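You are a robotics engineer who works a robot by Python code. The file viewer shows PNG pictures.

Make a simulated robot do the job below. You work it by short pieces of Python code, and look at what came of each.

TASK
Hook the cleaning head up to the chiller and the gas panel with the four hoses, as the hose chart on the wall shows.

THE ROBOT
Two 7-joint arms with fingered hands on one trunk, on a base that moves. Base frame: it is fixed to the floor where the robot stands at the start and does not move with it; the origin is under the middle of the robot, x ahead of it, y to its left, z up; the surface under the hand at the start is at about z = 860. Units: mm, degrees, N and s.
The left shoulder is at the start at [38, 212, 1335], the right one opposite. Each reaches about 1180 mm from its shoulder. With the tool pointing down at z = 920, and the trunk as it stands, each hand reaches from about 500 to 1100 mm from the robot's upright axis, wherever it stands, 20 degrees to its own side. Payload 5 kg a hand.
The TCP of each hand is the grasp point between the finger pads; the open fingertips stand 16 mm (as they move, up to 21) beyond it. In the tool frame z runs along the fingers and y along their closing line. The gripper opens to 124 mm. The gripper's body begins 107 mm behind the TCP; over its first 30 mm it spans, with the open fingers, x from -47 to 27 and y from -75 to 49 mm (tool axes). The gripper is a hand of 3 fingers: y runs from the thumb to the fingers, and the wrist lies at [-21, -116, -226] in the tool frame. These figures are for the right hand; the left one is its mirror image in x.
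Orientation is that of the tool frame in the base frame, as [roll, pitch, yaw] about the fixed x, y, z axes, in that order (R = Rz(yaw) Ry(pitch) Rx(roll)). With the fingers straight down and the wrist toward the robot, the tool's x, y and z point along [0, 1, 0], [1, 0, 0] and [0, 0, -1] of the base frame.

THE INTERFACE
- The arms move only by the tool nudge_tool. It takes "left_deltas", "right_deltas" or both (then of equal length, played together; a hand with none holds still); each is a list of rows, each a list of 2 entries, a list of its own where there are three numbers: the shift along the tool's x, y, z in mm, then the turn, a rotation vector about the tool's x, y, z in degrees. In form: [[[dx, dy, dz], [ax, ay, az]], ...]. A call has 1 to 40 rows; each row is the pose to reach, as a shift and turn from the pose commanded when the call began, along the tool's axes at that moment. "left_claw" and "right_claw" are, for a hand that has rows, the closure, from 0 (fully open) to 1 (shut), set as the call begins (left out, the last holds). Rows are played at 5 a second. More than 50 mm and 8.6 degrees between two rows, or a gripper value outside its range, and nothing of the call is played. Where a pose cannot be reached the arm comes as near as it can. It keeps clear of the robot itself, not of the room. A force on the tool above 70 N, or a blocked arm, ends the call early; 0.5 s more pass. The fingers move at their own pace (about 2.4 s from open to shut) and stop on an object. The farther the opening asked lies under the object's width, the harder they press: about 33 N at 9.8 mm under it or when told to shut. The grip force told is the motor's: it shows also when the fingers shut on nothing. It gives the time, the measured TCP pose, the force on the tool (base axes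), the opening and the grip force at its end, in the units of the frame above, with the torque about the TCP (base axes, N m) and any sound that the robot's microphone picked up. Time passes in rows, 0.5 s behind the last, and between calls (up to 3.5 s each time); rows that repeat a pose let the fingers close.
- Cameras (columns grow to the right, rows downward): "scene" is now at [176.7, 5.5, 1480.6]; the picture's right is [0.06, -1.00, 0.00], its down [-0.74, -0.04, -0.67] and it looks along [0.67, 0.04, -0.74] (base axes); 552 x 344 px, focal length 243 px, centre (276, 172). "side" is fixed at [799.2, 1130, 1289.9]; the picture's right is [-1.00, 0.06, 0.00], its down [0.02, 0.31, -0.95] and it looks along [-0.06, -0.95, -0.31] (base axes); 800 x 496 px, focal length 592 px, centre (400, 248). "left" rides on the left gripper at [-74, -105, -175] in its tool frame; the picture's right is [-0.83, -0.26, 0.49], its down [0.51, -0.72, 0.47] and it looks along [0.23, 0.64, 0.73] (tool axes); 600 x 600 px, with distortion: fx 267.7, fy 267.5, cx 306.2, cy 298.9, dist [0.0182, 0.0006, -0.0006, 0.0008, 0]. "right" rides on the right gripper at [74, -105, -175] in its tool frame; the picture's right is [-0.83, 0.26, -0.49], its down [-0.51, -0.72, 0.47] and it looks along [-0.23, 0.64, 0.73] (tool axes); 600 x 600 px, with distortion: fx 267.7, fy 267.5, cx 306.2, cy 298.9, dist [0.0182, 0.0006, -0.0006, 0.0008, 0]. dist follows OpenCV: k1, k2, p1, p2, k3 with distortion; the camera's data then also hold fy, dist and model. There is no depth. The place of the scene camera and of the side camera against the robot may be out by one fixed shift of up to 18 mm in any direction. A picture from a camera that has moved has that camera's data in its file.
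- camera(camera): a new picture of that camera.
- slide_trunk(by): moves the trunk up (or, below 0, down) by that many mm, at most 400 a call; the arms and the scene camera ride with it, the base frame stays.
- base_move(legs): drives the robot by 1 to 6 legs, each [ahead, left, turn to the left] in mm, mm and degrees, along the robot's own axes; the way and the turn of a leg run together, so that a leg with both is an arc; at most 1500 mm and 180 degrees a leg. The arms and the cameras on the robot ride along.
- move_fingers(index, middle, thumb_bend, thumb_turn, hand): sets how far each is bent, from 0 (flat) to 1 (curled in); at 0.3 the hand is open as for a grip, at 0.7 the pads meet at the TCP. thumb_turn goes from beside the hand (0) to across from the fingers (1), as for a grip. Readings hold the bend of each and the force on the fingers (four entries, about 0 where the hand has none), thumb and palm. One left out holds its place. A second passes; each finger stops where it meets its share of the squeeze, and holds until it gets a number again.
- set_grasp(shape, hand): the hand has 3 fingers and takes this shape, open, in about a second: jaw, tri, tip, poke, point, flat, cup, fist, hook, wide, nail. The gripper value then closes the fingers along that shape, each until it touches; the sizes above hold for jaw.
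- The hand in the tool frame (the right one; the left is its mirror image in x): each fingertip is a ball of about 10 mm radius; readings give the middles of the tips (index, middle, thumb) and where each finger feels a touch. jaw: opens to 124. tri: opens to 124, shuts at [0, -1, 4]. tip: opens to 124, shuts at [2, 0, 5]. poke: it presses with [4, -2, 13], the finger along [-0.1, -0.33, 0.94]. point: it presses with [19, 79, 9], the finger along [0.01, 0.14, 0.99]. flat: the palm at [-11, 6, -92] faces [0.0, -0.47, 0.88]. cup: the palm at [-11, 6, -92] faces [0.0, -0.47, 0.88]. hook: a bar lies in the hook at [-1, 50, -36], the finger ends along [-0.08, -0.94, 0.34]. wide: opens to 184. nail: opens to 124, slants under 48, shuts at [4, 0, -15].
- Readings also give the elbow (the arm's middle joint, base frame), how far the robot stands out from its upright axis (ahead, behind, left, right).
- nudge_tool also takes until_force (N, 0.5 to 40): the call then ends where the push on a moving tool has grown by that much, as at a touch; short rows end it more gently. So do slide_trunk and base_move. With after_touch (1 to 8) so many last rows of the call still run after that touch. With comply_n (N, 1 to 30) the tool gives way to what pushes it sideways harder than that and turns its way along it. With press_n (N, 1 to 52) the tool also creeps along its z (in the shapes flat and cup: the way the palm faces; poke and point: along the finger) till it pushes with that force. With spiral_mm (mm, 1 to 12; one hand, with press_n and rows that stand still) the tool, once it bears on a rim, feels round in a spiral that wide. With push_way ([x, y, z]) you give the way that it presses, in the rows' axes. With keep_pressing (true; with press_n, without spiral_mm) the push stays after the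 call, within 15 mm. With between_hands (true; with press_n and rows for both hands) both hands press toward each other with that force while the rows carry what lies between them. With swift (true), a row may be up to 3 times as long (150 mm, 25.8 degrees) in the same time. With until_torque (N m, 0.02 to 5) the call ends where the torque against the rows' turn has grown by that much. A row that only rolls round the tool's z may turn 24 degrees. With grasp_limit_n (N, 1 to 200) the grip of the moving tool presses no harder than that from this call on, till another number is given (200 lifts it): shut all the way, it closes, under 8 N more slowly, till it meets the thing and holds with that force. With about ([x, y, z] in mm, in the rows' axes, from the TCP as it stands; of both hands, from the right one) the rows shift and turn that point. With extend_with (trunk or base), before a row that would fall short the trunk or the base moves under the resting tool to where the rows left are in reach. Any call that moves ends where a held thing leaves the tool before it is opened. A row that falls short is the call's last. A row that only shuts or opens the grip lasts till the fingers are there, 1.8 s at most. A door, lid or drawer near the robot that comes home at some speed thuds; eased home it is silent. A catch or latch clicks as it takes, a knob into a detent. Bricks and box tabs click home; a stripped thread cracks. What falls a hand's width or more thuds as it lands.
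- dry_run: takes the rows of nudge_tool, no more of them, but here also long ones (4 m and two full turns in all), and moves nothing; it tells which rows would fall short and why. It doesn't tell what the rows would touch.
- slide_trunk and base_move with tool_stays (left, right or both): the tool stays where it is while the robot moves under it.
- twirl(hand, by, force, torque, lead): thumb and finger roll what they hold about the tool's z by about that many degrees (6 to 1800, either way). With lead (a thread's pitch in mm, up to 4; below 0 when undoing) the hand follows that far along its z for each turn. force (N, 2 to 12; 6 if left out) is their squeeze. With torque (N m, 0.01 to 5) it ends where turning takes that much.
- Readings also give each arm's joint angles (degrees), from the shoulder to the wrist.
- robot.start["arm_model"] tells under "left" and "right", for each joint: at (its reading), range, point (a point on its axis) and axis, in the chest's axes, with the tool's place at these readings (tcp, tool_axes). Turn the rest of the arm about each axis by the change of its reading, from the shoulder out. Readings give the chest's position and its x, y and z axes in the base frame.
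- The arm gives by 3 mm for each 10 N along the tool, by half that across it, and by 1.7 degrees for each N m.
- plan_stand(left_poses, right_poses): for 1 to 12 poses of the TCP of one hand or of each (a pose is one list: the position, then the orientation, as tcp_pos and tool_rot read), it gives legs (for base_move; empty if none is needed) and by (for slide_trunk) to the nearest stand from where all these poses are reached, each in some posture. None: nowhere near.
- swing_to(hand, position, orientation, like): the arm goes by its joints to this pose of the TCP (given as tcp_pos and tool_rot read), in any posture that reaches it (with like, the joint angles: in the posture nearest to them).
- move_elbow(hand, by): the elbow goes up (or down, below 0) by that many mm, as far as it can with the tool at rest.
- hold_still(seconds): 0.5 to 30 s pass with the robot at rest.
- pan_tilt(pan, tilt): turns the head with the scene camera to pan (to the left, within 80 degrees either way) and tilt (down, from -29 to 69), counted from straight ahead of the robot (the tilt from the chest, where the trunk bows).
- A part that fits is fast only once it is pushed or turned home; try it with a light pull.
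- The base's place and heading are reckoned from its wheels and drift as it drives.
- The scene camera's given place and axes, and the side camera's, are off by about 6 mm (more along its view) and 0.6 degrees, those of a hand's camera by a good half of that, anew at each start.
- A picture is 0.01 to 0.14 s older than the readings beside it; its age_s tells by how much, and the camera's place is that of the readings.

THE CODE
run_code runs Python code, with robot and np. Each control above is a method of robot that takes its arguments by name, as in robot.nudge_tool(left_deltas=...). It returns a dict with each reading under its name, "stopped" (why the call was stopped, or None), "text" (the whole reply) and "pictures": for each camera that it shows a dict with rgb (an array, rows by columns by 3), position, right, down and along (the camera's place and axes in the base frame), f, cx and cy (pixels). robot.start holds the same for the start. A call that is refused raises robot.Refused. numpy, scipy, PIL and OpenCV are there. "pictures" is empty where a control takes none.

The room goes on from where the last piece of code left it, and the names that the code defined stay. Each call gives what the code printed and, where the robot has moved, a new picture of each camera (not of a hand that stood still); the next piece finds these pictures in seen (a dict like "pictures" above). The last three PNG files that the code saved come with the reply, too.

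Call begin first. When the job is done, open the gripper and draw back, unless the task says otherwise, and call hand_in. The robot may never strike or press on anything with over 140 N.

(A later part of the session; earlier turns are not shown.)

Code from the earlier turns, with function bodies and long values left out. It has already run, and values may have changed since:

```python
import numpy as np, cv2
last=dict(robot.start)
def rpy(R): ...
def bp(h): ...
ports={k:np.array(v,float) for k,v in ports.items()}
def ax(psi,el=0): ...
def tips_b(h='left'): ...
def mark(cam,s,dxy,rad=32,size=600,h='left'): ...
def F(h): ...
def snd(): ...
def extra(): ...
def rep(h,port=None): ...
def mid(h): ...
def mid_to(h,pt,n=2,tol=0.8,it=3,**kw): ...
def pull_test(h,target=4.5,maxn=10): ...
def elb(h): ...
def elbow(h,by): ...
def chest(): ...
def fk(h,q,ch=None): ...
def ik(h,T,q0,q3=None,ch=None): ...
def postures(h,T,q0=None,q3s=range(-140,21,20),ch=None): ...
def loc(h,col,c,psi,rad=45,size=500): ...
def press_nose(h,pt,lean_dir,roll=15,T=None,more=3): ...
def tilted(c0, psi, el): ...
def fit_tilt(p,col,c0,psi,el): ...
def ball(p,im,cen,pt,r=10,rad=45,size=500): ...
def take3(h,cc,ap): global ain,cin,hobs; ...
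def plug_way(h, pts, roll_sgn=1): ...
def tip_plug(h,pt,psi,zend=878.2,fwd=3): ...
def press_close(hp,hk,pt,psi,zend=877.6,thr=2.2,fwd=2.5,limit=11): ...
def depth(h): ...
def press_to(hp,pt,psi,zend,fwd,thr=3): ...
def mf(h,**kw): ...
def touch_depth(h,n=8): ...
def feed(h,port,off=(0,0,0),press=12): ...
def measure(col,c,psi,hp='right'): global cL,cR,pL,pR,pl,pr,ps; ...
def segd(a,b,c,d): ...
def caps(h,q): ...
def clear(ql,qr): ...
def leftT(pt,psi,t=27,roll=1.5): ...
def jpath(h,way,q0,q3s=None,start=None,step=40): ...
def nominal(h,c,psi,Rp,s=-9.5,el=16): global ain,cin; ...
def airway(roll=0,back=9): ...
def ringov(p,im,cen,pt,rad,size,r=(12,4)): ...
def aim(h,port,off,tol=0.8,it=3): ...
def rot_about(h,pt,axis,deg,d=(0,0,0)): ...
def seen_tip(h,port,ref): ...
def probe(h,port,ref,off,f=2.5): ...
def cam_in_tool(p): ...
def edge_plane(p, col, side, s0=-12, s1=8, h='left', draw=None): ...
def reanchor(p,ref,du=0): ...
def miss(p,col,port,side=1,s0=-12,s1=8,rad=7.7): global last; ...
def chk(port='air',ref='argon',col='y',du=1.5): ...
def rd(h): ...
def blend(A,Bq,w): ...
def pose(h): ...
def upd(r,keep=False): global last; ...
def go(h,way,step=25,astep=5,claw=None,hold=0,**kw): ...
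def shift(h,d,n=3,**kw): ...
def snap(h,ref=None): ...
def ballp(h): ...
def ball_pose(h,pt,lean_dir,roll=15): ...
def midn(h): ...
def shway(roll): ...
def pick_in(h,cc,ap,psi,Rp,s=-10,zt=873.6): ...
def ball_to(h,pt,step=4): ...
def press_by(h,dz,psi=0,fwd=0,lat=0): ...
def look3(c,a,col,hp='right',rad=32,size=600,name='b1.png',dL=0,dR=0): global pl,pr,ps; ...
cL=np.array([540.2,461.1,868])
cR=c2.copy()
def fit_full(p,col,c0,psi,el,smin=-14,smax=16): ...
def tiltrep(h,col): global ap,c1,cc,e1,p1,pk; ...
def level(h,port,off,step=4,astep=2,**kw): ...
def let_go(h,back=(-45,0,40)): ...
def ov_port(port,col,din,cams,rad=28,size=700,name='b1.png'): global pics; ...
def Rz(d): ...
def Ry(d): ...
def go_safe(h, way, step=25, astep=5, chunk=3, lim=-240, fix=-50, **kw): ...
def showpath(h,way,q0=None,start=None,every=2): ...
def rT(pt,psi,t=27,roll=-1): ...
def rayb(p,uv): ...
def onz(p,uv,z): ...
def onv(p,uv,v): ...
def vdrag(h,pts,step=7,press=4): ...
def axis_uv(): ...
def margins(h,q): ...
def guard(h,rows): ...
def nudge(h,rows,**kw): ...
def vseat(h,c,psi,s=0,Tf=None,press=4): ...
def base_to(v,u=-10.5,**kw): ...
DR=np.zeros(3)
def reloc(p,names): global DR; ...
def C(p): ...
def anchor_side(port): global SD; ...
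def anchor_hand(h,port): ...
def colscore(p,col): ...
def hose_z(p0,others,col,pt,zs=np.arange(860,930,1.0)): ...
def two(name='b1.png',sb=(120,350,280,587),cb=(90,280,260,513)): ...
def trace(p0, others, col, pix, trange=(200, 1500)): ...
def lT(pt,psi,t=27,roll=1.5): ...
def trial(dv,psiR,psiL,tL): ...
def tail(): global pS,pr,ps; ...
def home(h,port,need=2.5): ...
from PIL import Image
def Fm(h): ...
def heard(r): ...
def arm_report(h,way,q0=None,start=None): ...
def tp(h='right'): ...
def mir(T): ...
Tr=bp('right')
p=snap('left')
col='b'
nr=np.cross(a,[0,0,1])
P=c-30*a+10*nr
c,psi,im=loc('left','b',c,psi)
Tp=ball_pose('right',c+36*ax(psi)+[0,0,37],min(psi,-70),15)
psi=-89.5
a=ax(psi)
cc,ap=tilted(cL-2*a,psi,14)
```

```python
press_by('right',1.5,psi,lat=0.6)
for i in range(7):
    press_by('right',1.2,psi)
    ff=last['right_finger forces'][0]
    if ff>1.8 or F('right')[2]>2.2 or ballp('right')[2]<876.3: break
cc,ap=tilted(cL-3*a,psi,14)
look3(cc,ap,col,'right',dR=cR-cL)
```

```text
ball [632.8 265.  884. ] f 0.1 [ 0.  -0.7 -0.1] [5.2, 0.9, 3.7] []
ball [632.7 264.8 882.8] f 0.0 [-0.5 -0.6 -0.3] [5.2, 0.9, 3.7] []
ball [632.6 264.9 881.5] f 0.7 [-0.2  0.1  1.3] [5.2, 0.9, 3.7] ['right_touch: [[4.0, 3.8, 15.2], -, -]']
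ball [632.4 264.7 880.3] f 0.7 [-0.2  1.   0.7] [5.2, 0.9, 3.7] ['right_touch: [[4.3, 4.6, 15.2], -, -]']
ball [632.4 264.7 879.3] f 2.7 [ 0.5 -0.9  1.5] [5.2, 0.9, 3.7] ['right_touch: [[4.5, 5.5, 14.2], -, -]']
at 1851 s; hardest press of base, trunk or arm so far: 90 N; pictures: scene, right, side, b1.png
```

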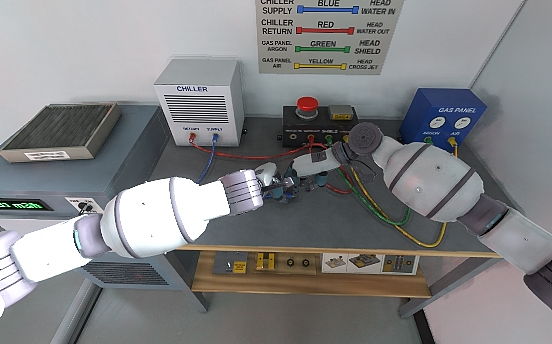

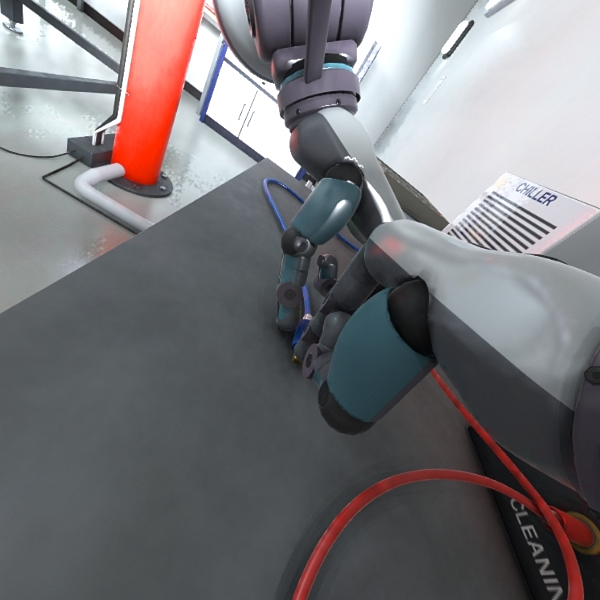

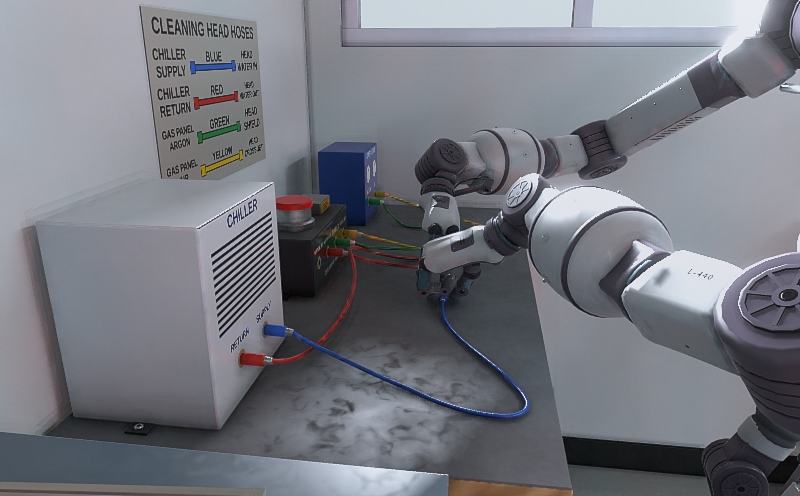

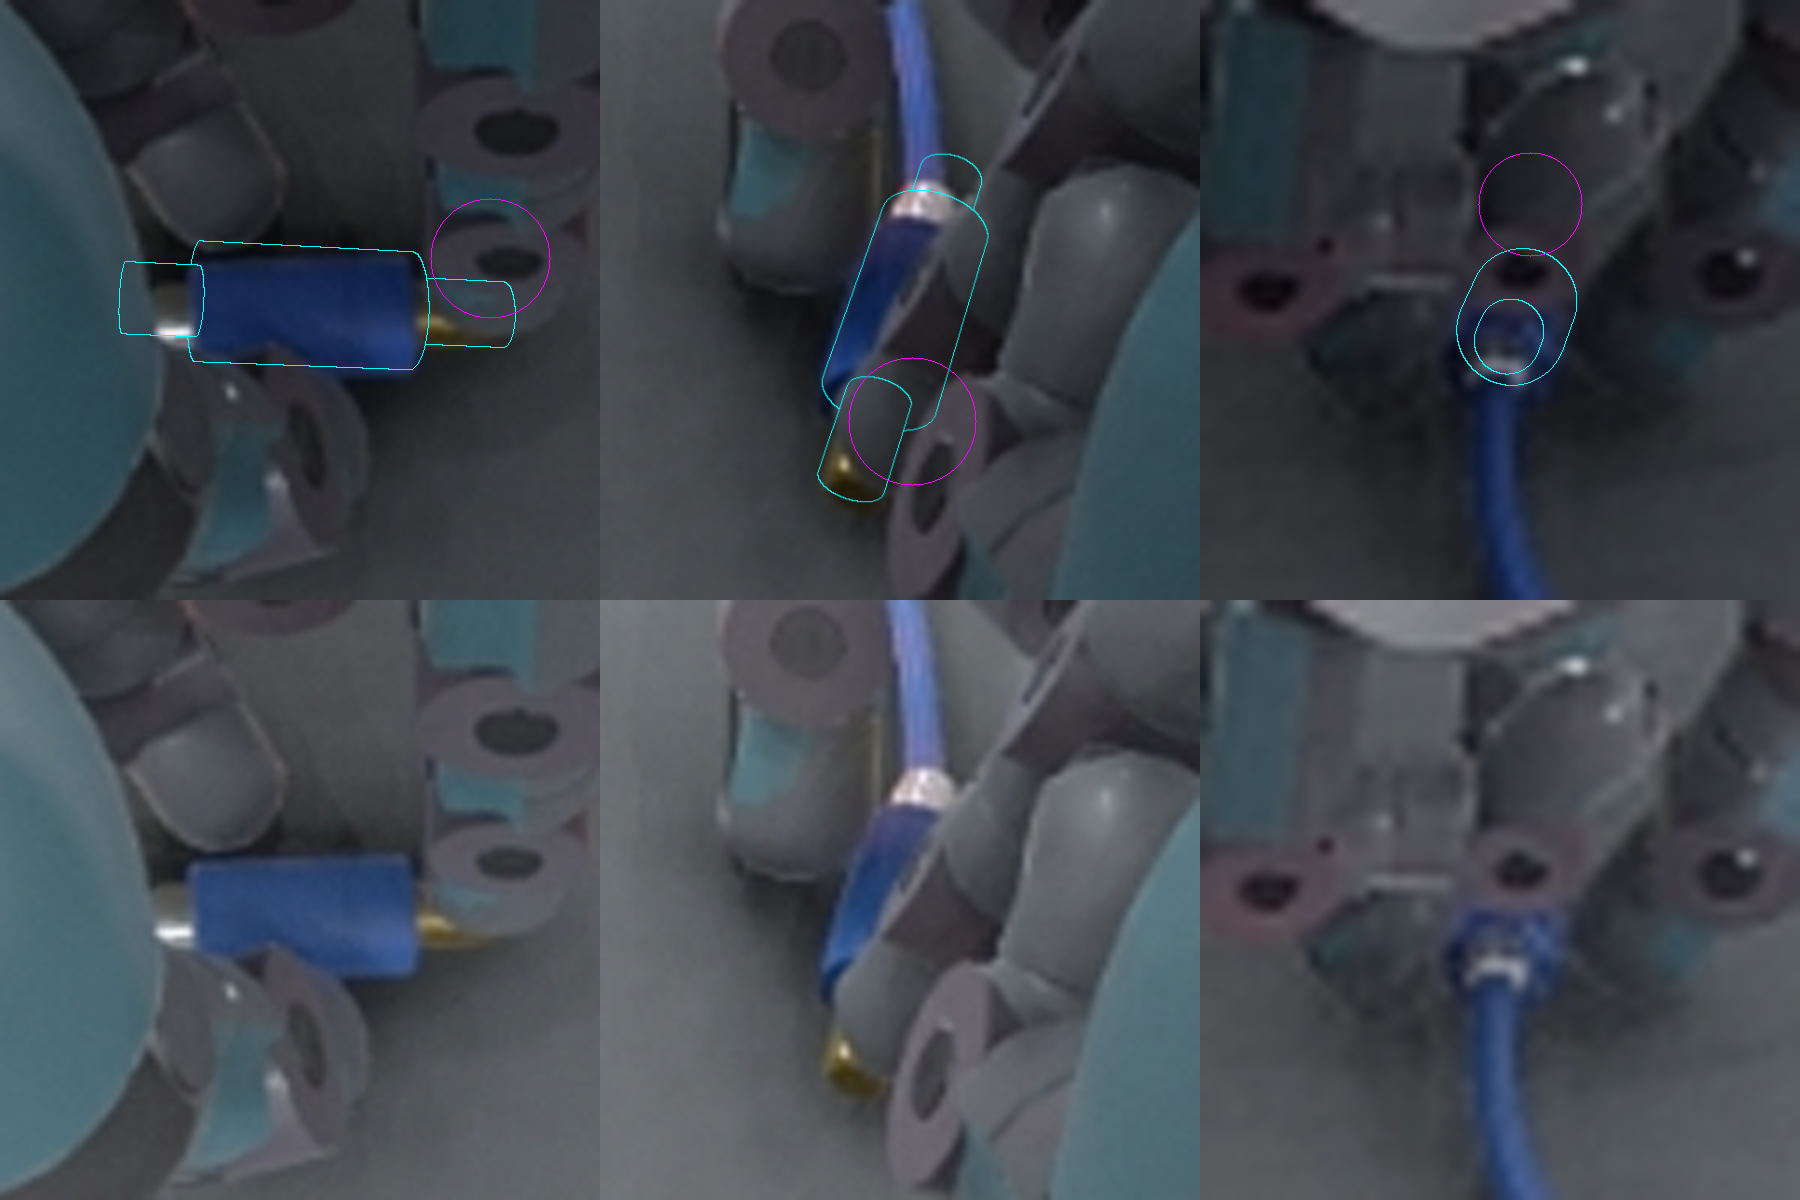

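```python
r=shift('left',[0,0,0],n=2); print([l for l in r['text'].split('\n') if 'touch' in l]); tp('left')
r=shift('left',[-1.5,0,0.3],n=3); print([l for l in r['text'].split('\n') if 'touch' in l]); tp('left')
print(last['right_finger forces'],ballp('right'))
if last['right_finger forces'][0]<3: press_by('right',0.8,psi)
look3(cc,ap,col,'right',dR=cR-cL)
```

```text
['left_touch: [-, -, [8.2, -22.9, 14.8]]', 'right_touch: [[4.6, 5.1, 14.3], -, -]']
[-2.1, 20.1, 5.3] [-0.1, -20.7, 3.7] [None, None, [8.2, -22.9, 14.8]] [0.0, 0.1, 0.0, 0.1, 2.8, 0.1] [0.6 2.  2.3] 19.6
['left_touch: [-, -, [8.1, -23.0, 14.8]]', 'right_touch: [[4.3, 3.8, 14.6], -, -]']
[-2.1, 20.1, 5.3] [0.7, -21.1, 3.2] [None, None, [8.1, -23.0, 14.8]] [0.0, 0.1, 0.0, 0.1, 3.0, 0.0] [0.7 1.3 2.8] 20.8
[0.8, 0.0, 0.0, 0.0, 0.0, 0.0] [632.4 264.7 879.3]
ball [632.3 264.6 878.5] f 0.3 [-0.7 -1.   0.5] [4.0, 0.9, 4.3] []
at 1854 s; hardest press of base, trunk or arm so far: 90 N; pictures: scene, side, b1.png
```

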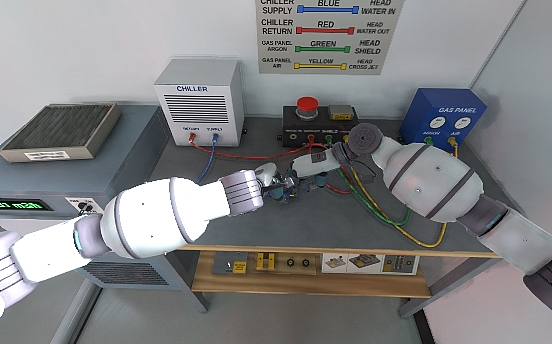

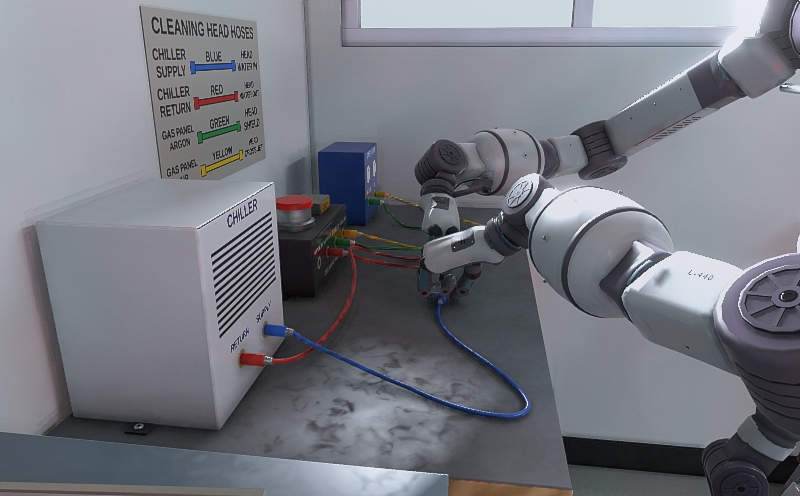

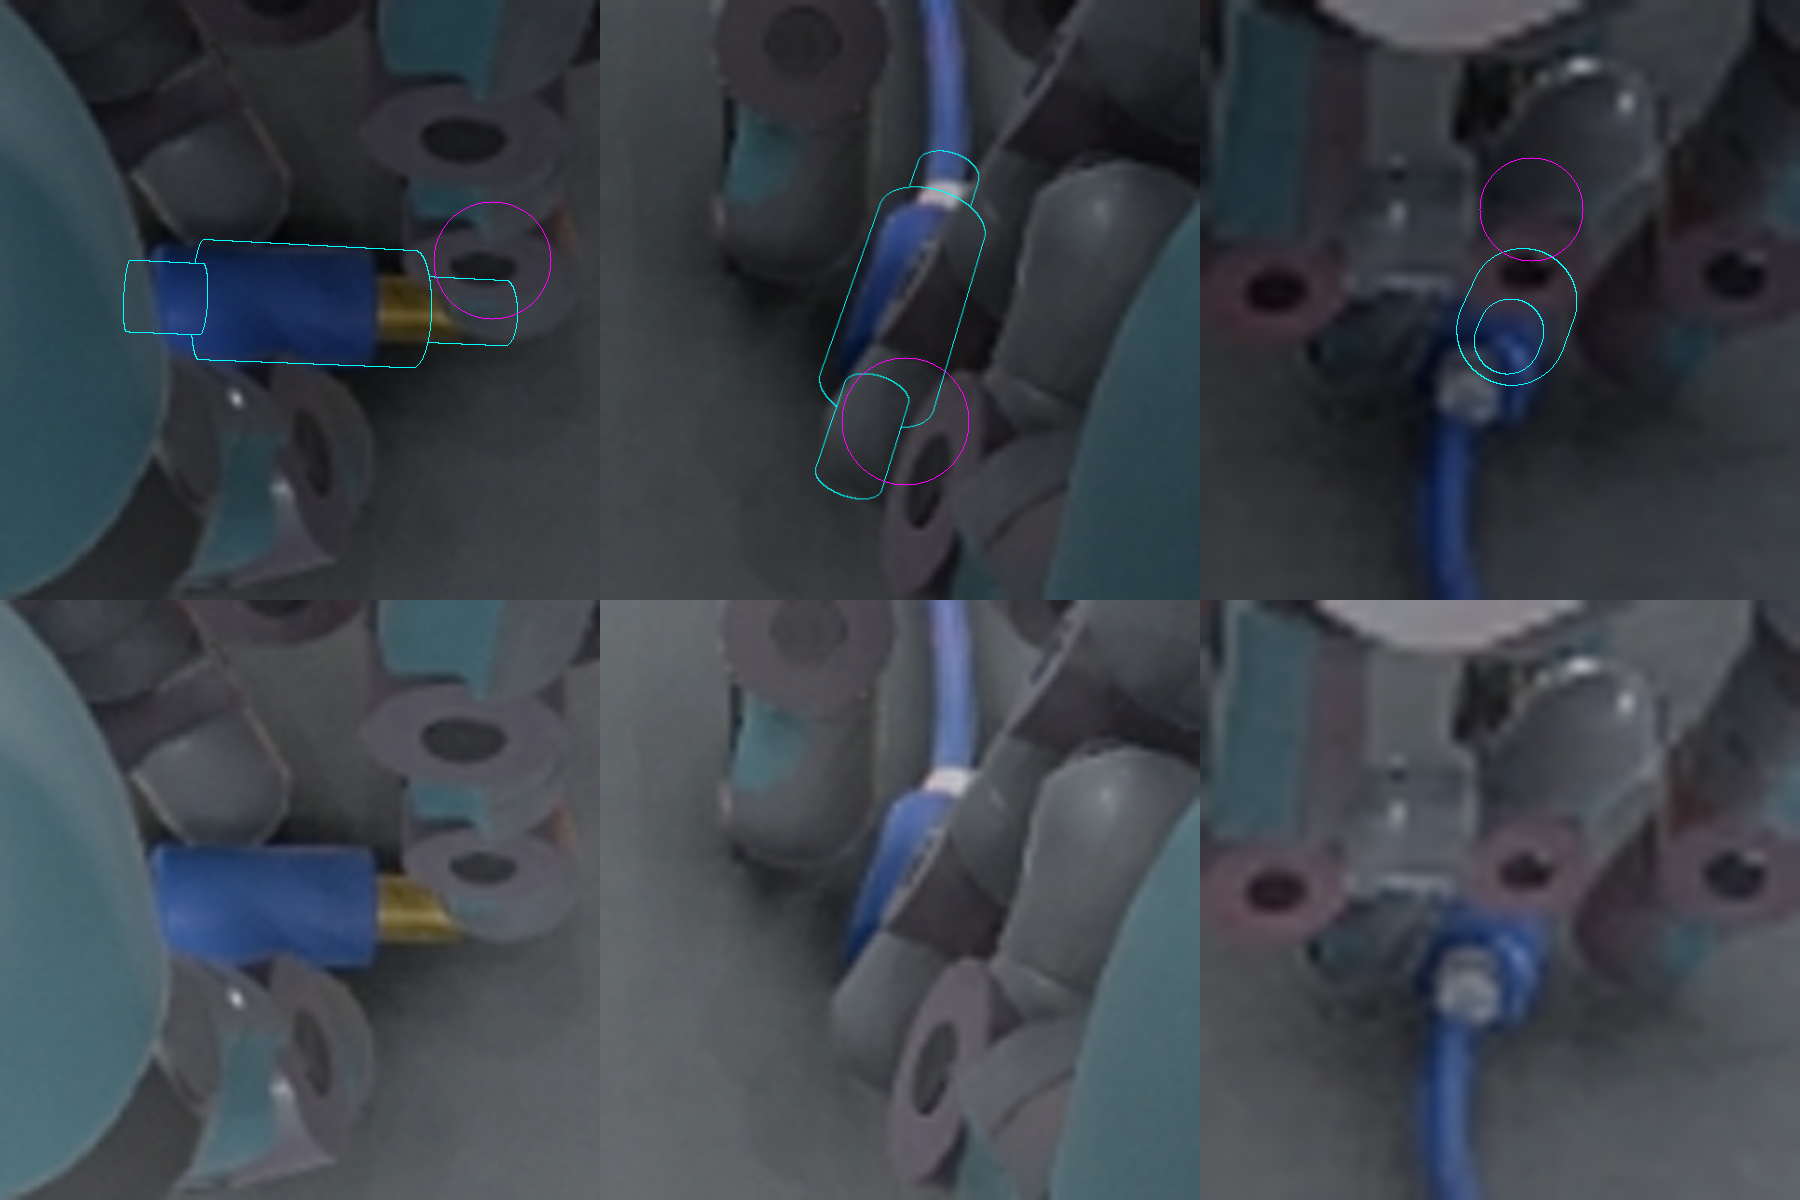

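```python
print(last['right_bend'],last['right_fingertips'],last['right_tool_rot'])
shift('right',6*a+[0,0,24],n=5)
shift('left',[0,0,2],n=1)
shift('left',[0,0,0],n=3,claw=0.81)
P=cL-36*a+10*nr
shift('left',[0,0,25],n=5)
go('left',[lT([P[0],P[1],920],psi)])
c=cL-7*a
measure('b',c,psi,'right')
print(cR,cL,last['left_fingertips'],last['right_fingertips'],last['right_bend'])
```

```text
[0.71, 0.93, 1.0, 1.0] [[4.0, 0.9, 4.3], [-13.5, -3.9, -57.2], [8.6, -3.5, -50.5]] [164.9, 0.3, 169.1]
right sees [634.4 299.4 868. ] -92.4 0.304
left sees [634.8 297.6 868. ] -99.1 0.145
ball [631.2 258.9 903.7]
[634.4 299.4 868. ] [634.8 297.6 868. ] [[-1.4, 21.5, 4.9], [12.9, -4.3, -55.8], [0.1, -22.7, 3.1]] [[4.3, 0.9, 3.6], [-13.5, -3.9, -57.2], [8.6, -3.5, -50.5]] [0.71, 0.93, 1.0, 1.0]
at 1861 s; hardest press of base, trunk or arm so far: 90 N; pictures: scene, right, left, side, b1.png
```

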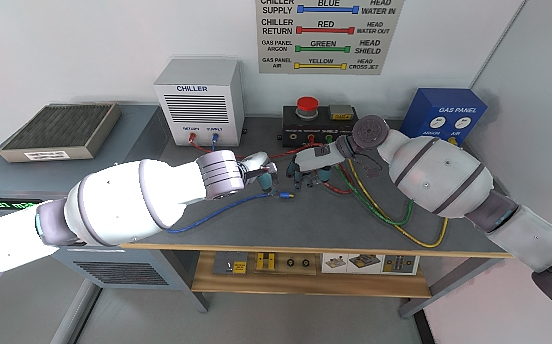

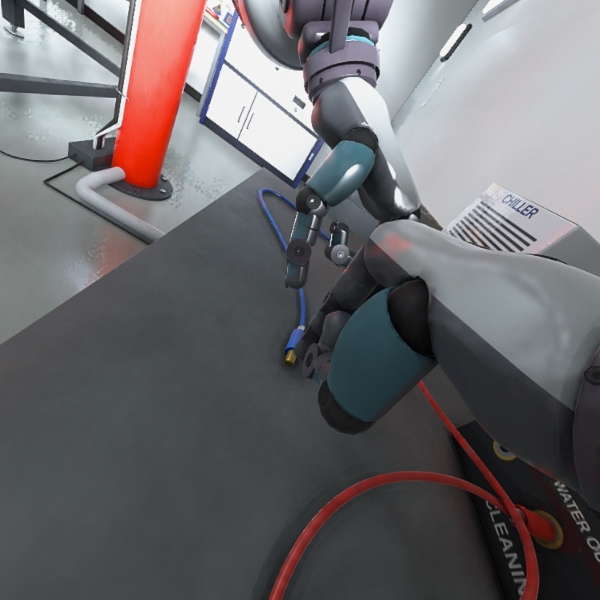

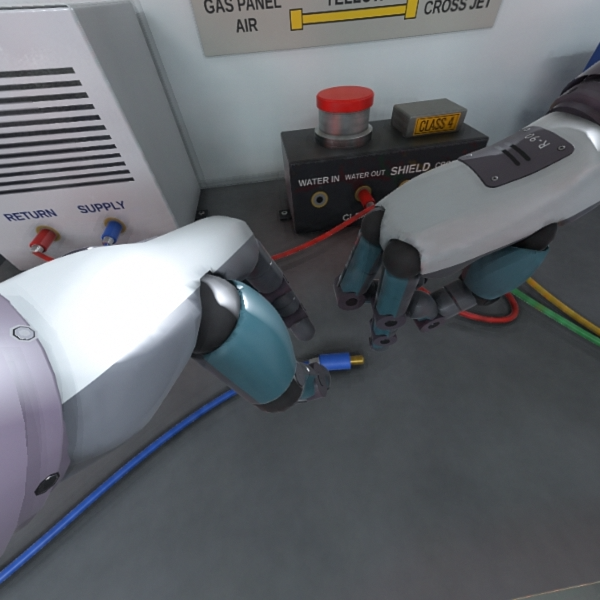

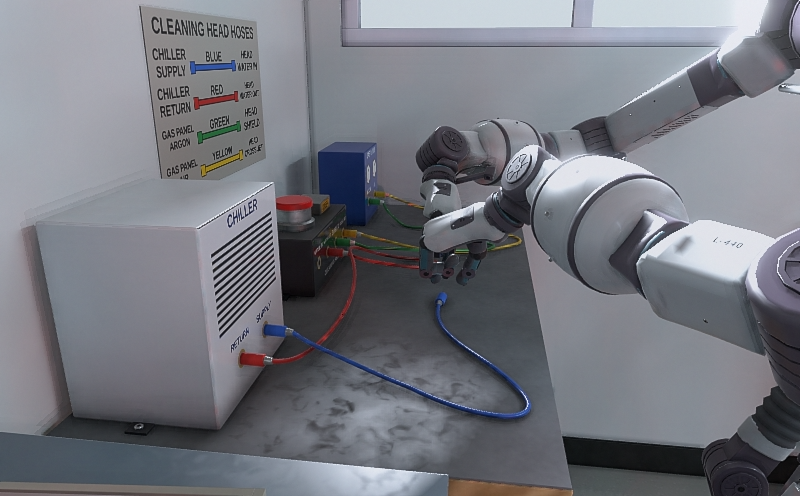

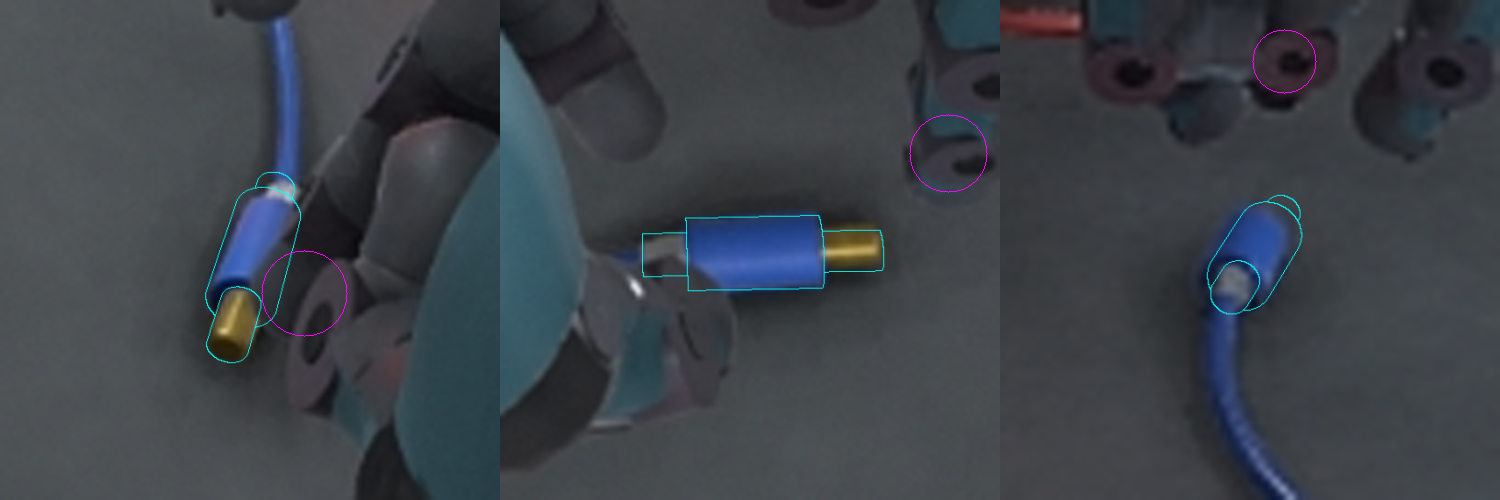

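```python
psi=-99.0; a=ax(psi)
cc,ap=tilted(cL-3.3*a,psi,10)
pick_in('left',cc,ap,psi,lT([0,0,0],psi)[1],s=-11)
ball_to('right',[632.6,274.6,886])
cRn=np.array([632.6,274.3,868])-25.5*a
look3(cL,a,col,'right',dR=cRn-cL)
print(F('right'),F('left'),ballp('right'),tips_b('left'),margins('right',np.array(last['right_joint angles'])),last['right_fingertips'])
```

```text
pin [636.8 310.  873.6] mid [636.7 309.7 874.3] [636.1 310.5 874.5] F [-1.   0.1  1.9] [0.1, 0.0, 0.0, 0.0, 2.7, 0.0] 0
ball [632.7 273.9 885.4] [633.  273.2 885.9] 0.0
[-0.1  0.7 -0.1] [-0.8  0.8  2.8] [632.8 273.7 885. ] [[658.9 310.9 874.5]
 [630.1 350.5 920.8]
 [615.6 310.8 873.3]] {'hip': 383, 'wall': 126, 'bench': 102} [[4.3, 0.9, 3.6], [-13.5, -3.9, -57.2], [8.6, -3.5, -50.5]]
at 1865 s; hardest press of base, trunk or arm so far: 90 N; pictures: scene, right, left, side, b1.png
```

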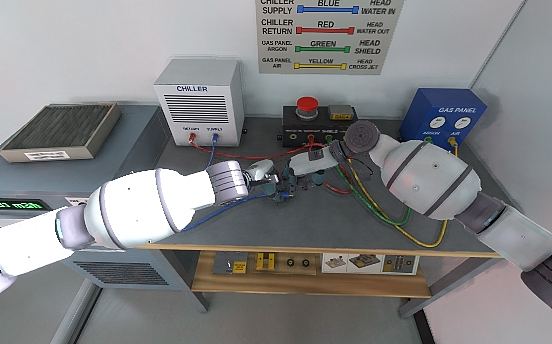

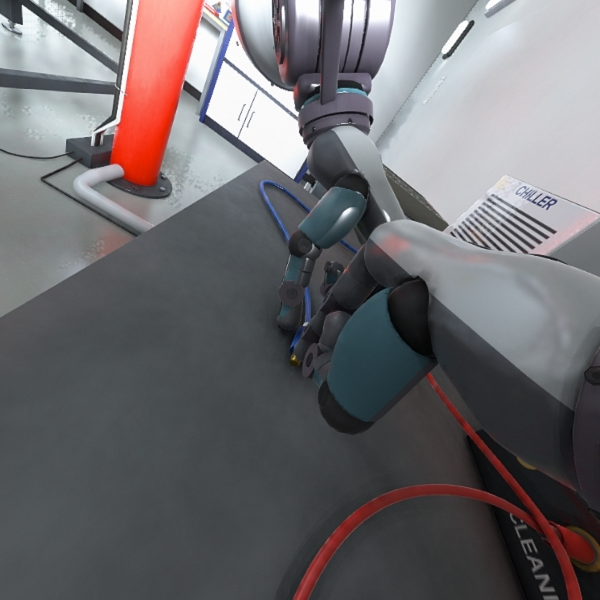

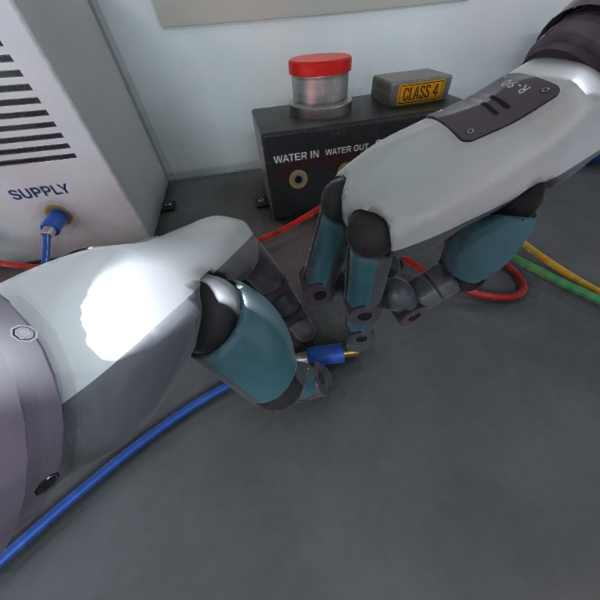

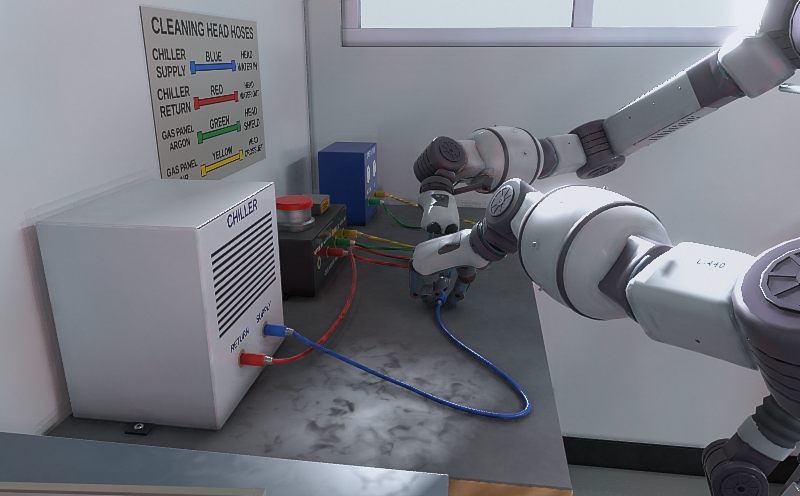

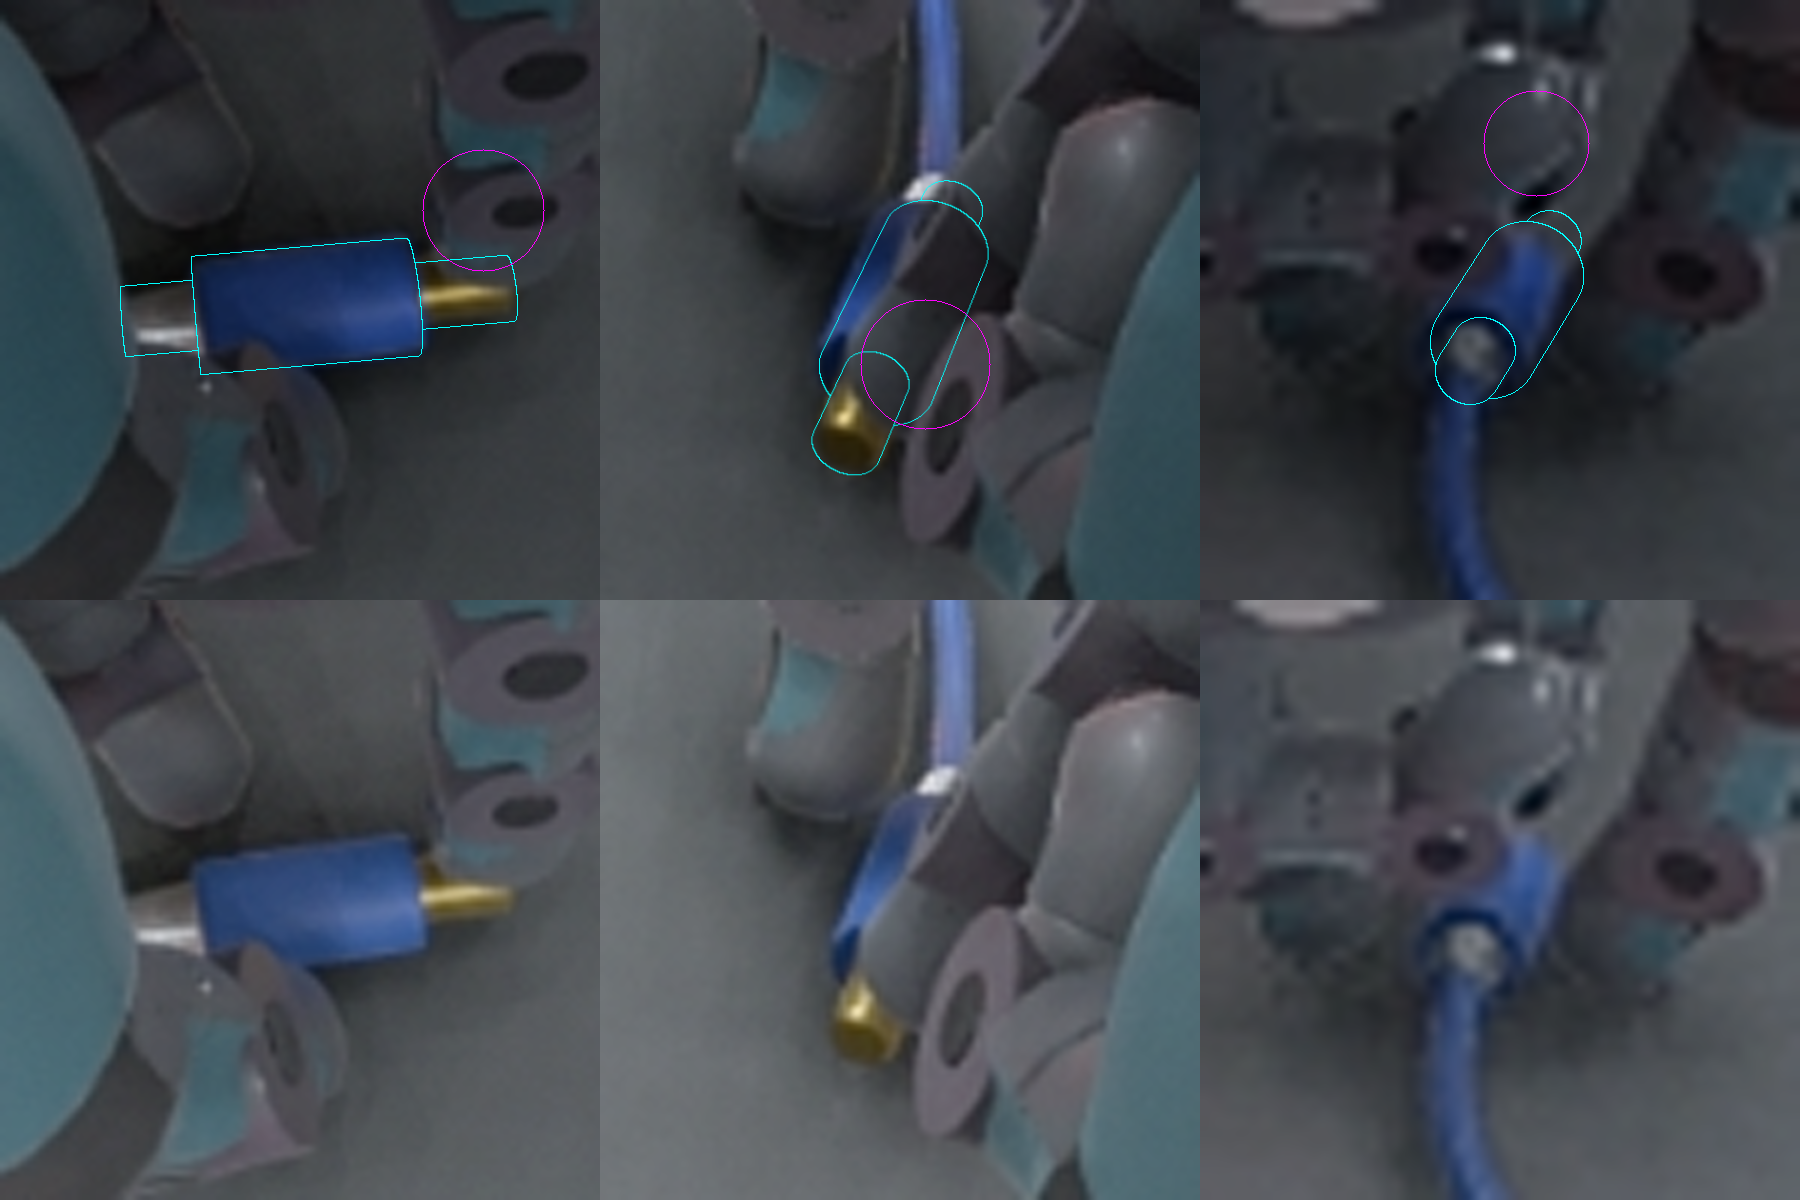

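```python
press_by('right',1.5,psi,fwd=-1.3,lat=0.2)
for i in range(7):
    press_by('right',1.1,psi)
    ff=last['right_finger forces'][0]
    if ff>1.8 or F('right')[2]>2.2 or ballp('right')[2]<876.3: break
cc,ap=tilted(cL-2.5*a,psi,11)
look3(cc,ap,col,'right',dR=cRn-cL)
```

```text
ball [633.1 274.9 883.3] f 0.0 [ 0.1 -0.6 -1.3] [4.3, 0.9, 3.6] []
ball [633.2 274.8 882.2] f 0.0 [ 0.1  0.2 -0.7] [4.3, 0.9, 3.6] []
ball [633.3 274.9 881. ] f 1.4 [ 0.6 -0.3  2.1] [4.3, 0.9, 3.6] ['right_touch: [[4.7, 3.5, 15.7], -, -]']
ball [633.5 274.9 879.9] f 2.3 [-0.8 -0.1  1.7] [3.7, 2.3, 3.7] ['right_touch: [[4.8, 4.9, 14.0], -, -]']
at 1869 s; hardest press of base, trunk or arm so far: 90 N; pictures: scene, right, side, b1.png
```

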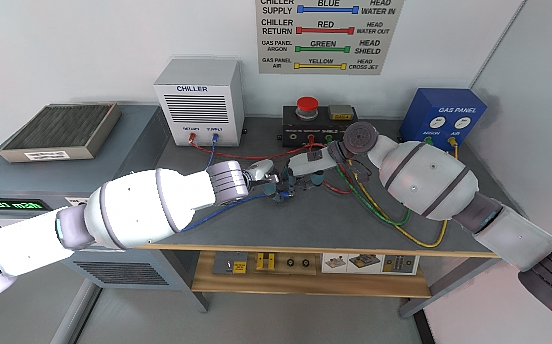

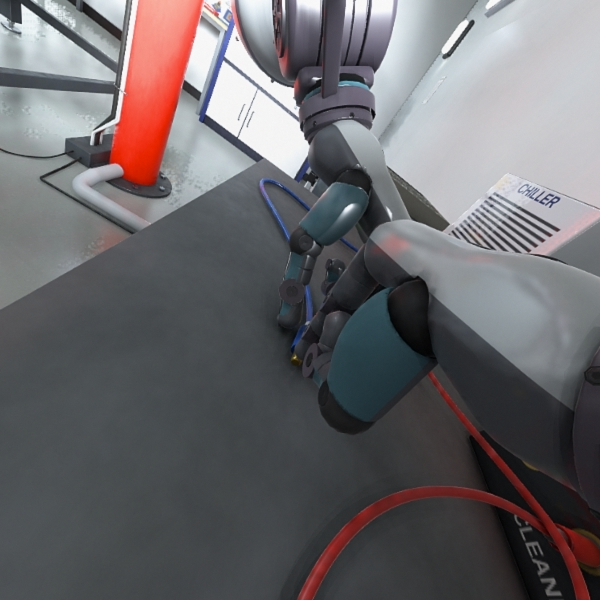

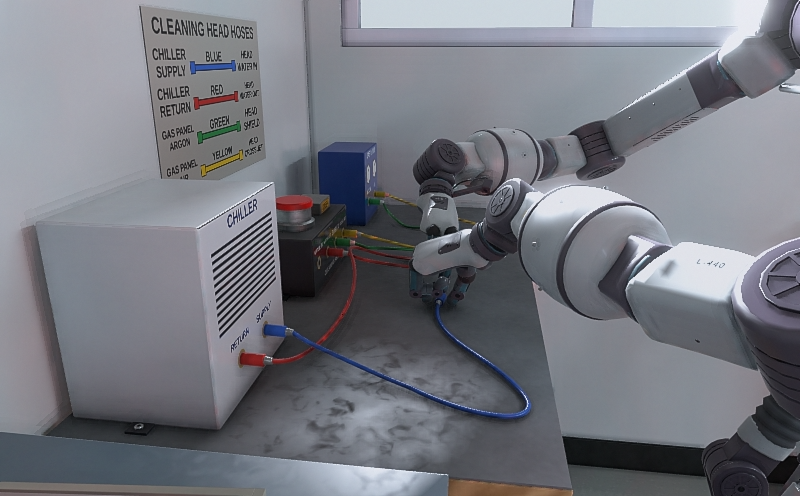

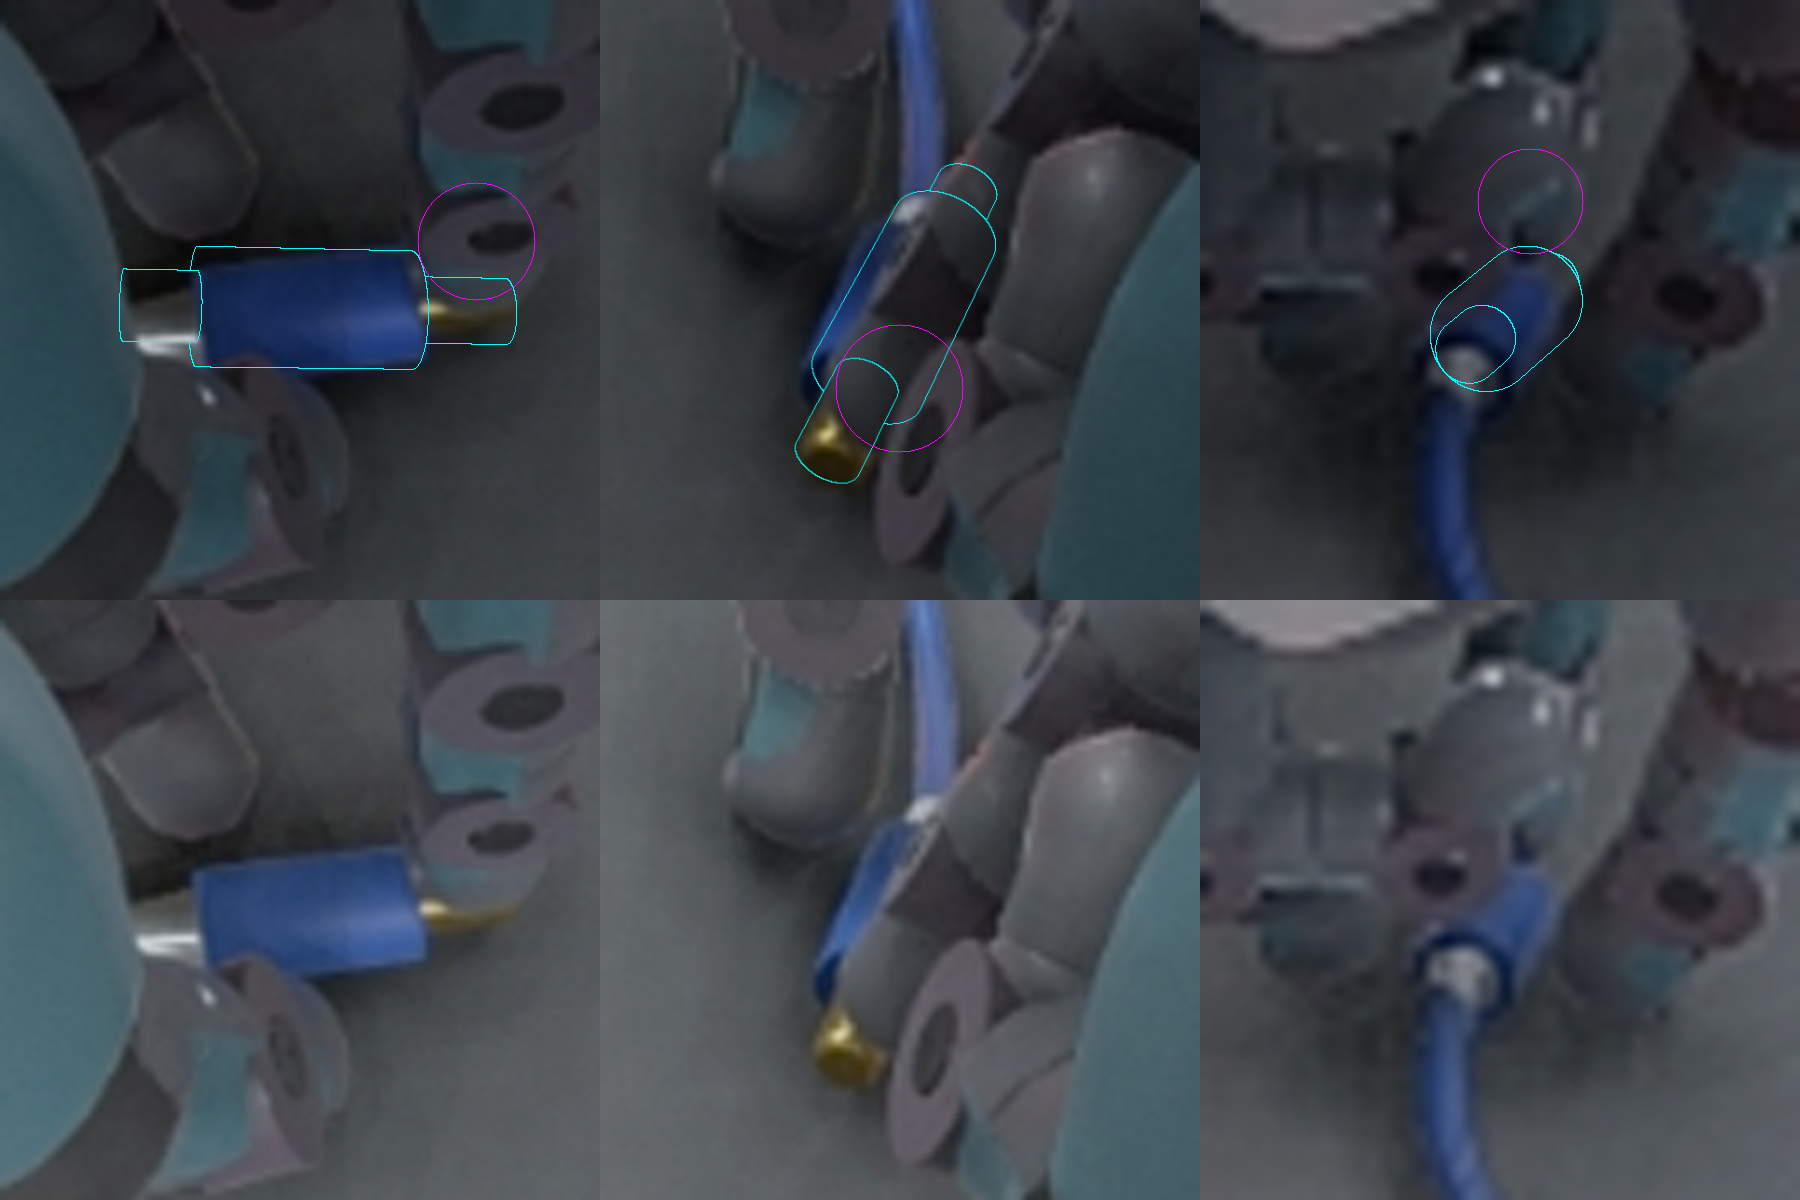

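```python
for i in range(3):
    ff=last['right_finger forces'][0]
    press_by('right',0.2 if ff>1.8 else 0.7,psi,fwd=1.0)
cc,ap=tilted(cL-0.5*a,psi,11)
look3(cc,ap,col,'right',dR=cRn-cL)
```

```text
ball [633.3 274.  879.7] f 1.3 [-1.1 -0.2  0.8] [5.4, 0.2, 3.0] ['right_touch: [[4.5, 3.6, 14.9], -, -]']
ball [633.2 272.9 878.9] f 1.7 [-0.6 -1.   2.7] [4.8, -0.6, 3.4] ['right_touch: [[3.9, 4.1, 14.0], -, -]']
ball [633.1 271.9 878.1] f 2.8 [-0.5 -1.1  3.1] [3.8, 2.5, 3.9] ['right_touch: [[4.2, 6.0, 14.9], -, -]']
at 1872 s; hardest press of base, trunk or arm so far: 90 N; pictures: scene, side, b1.png
```

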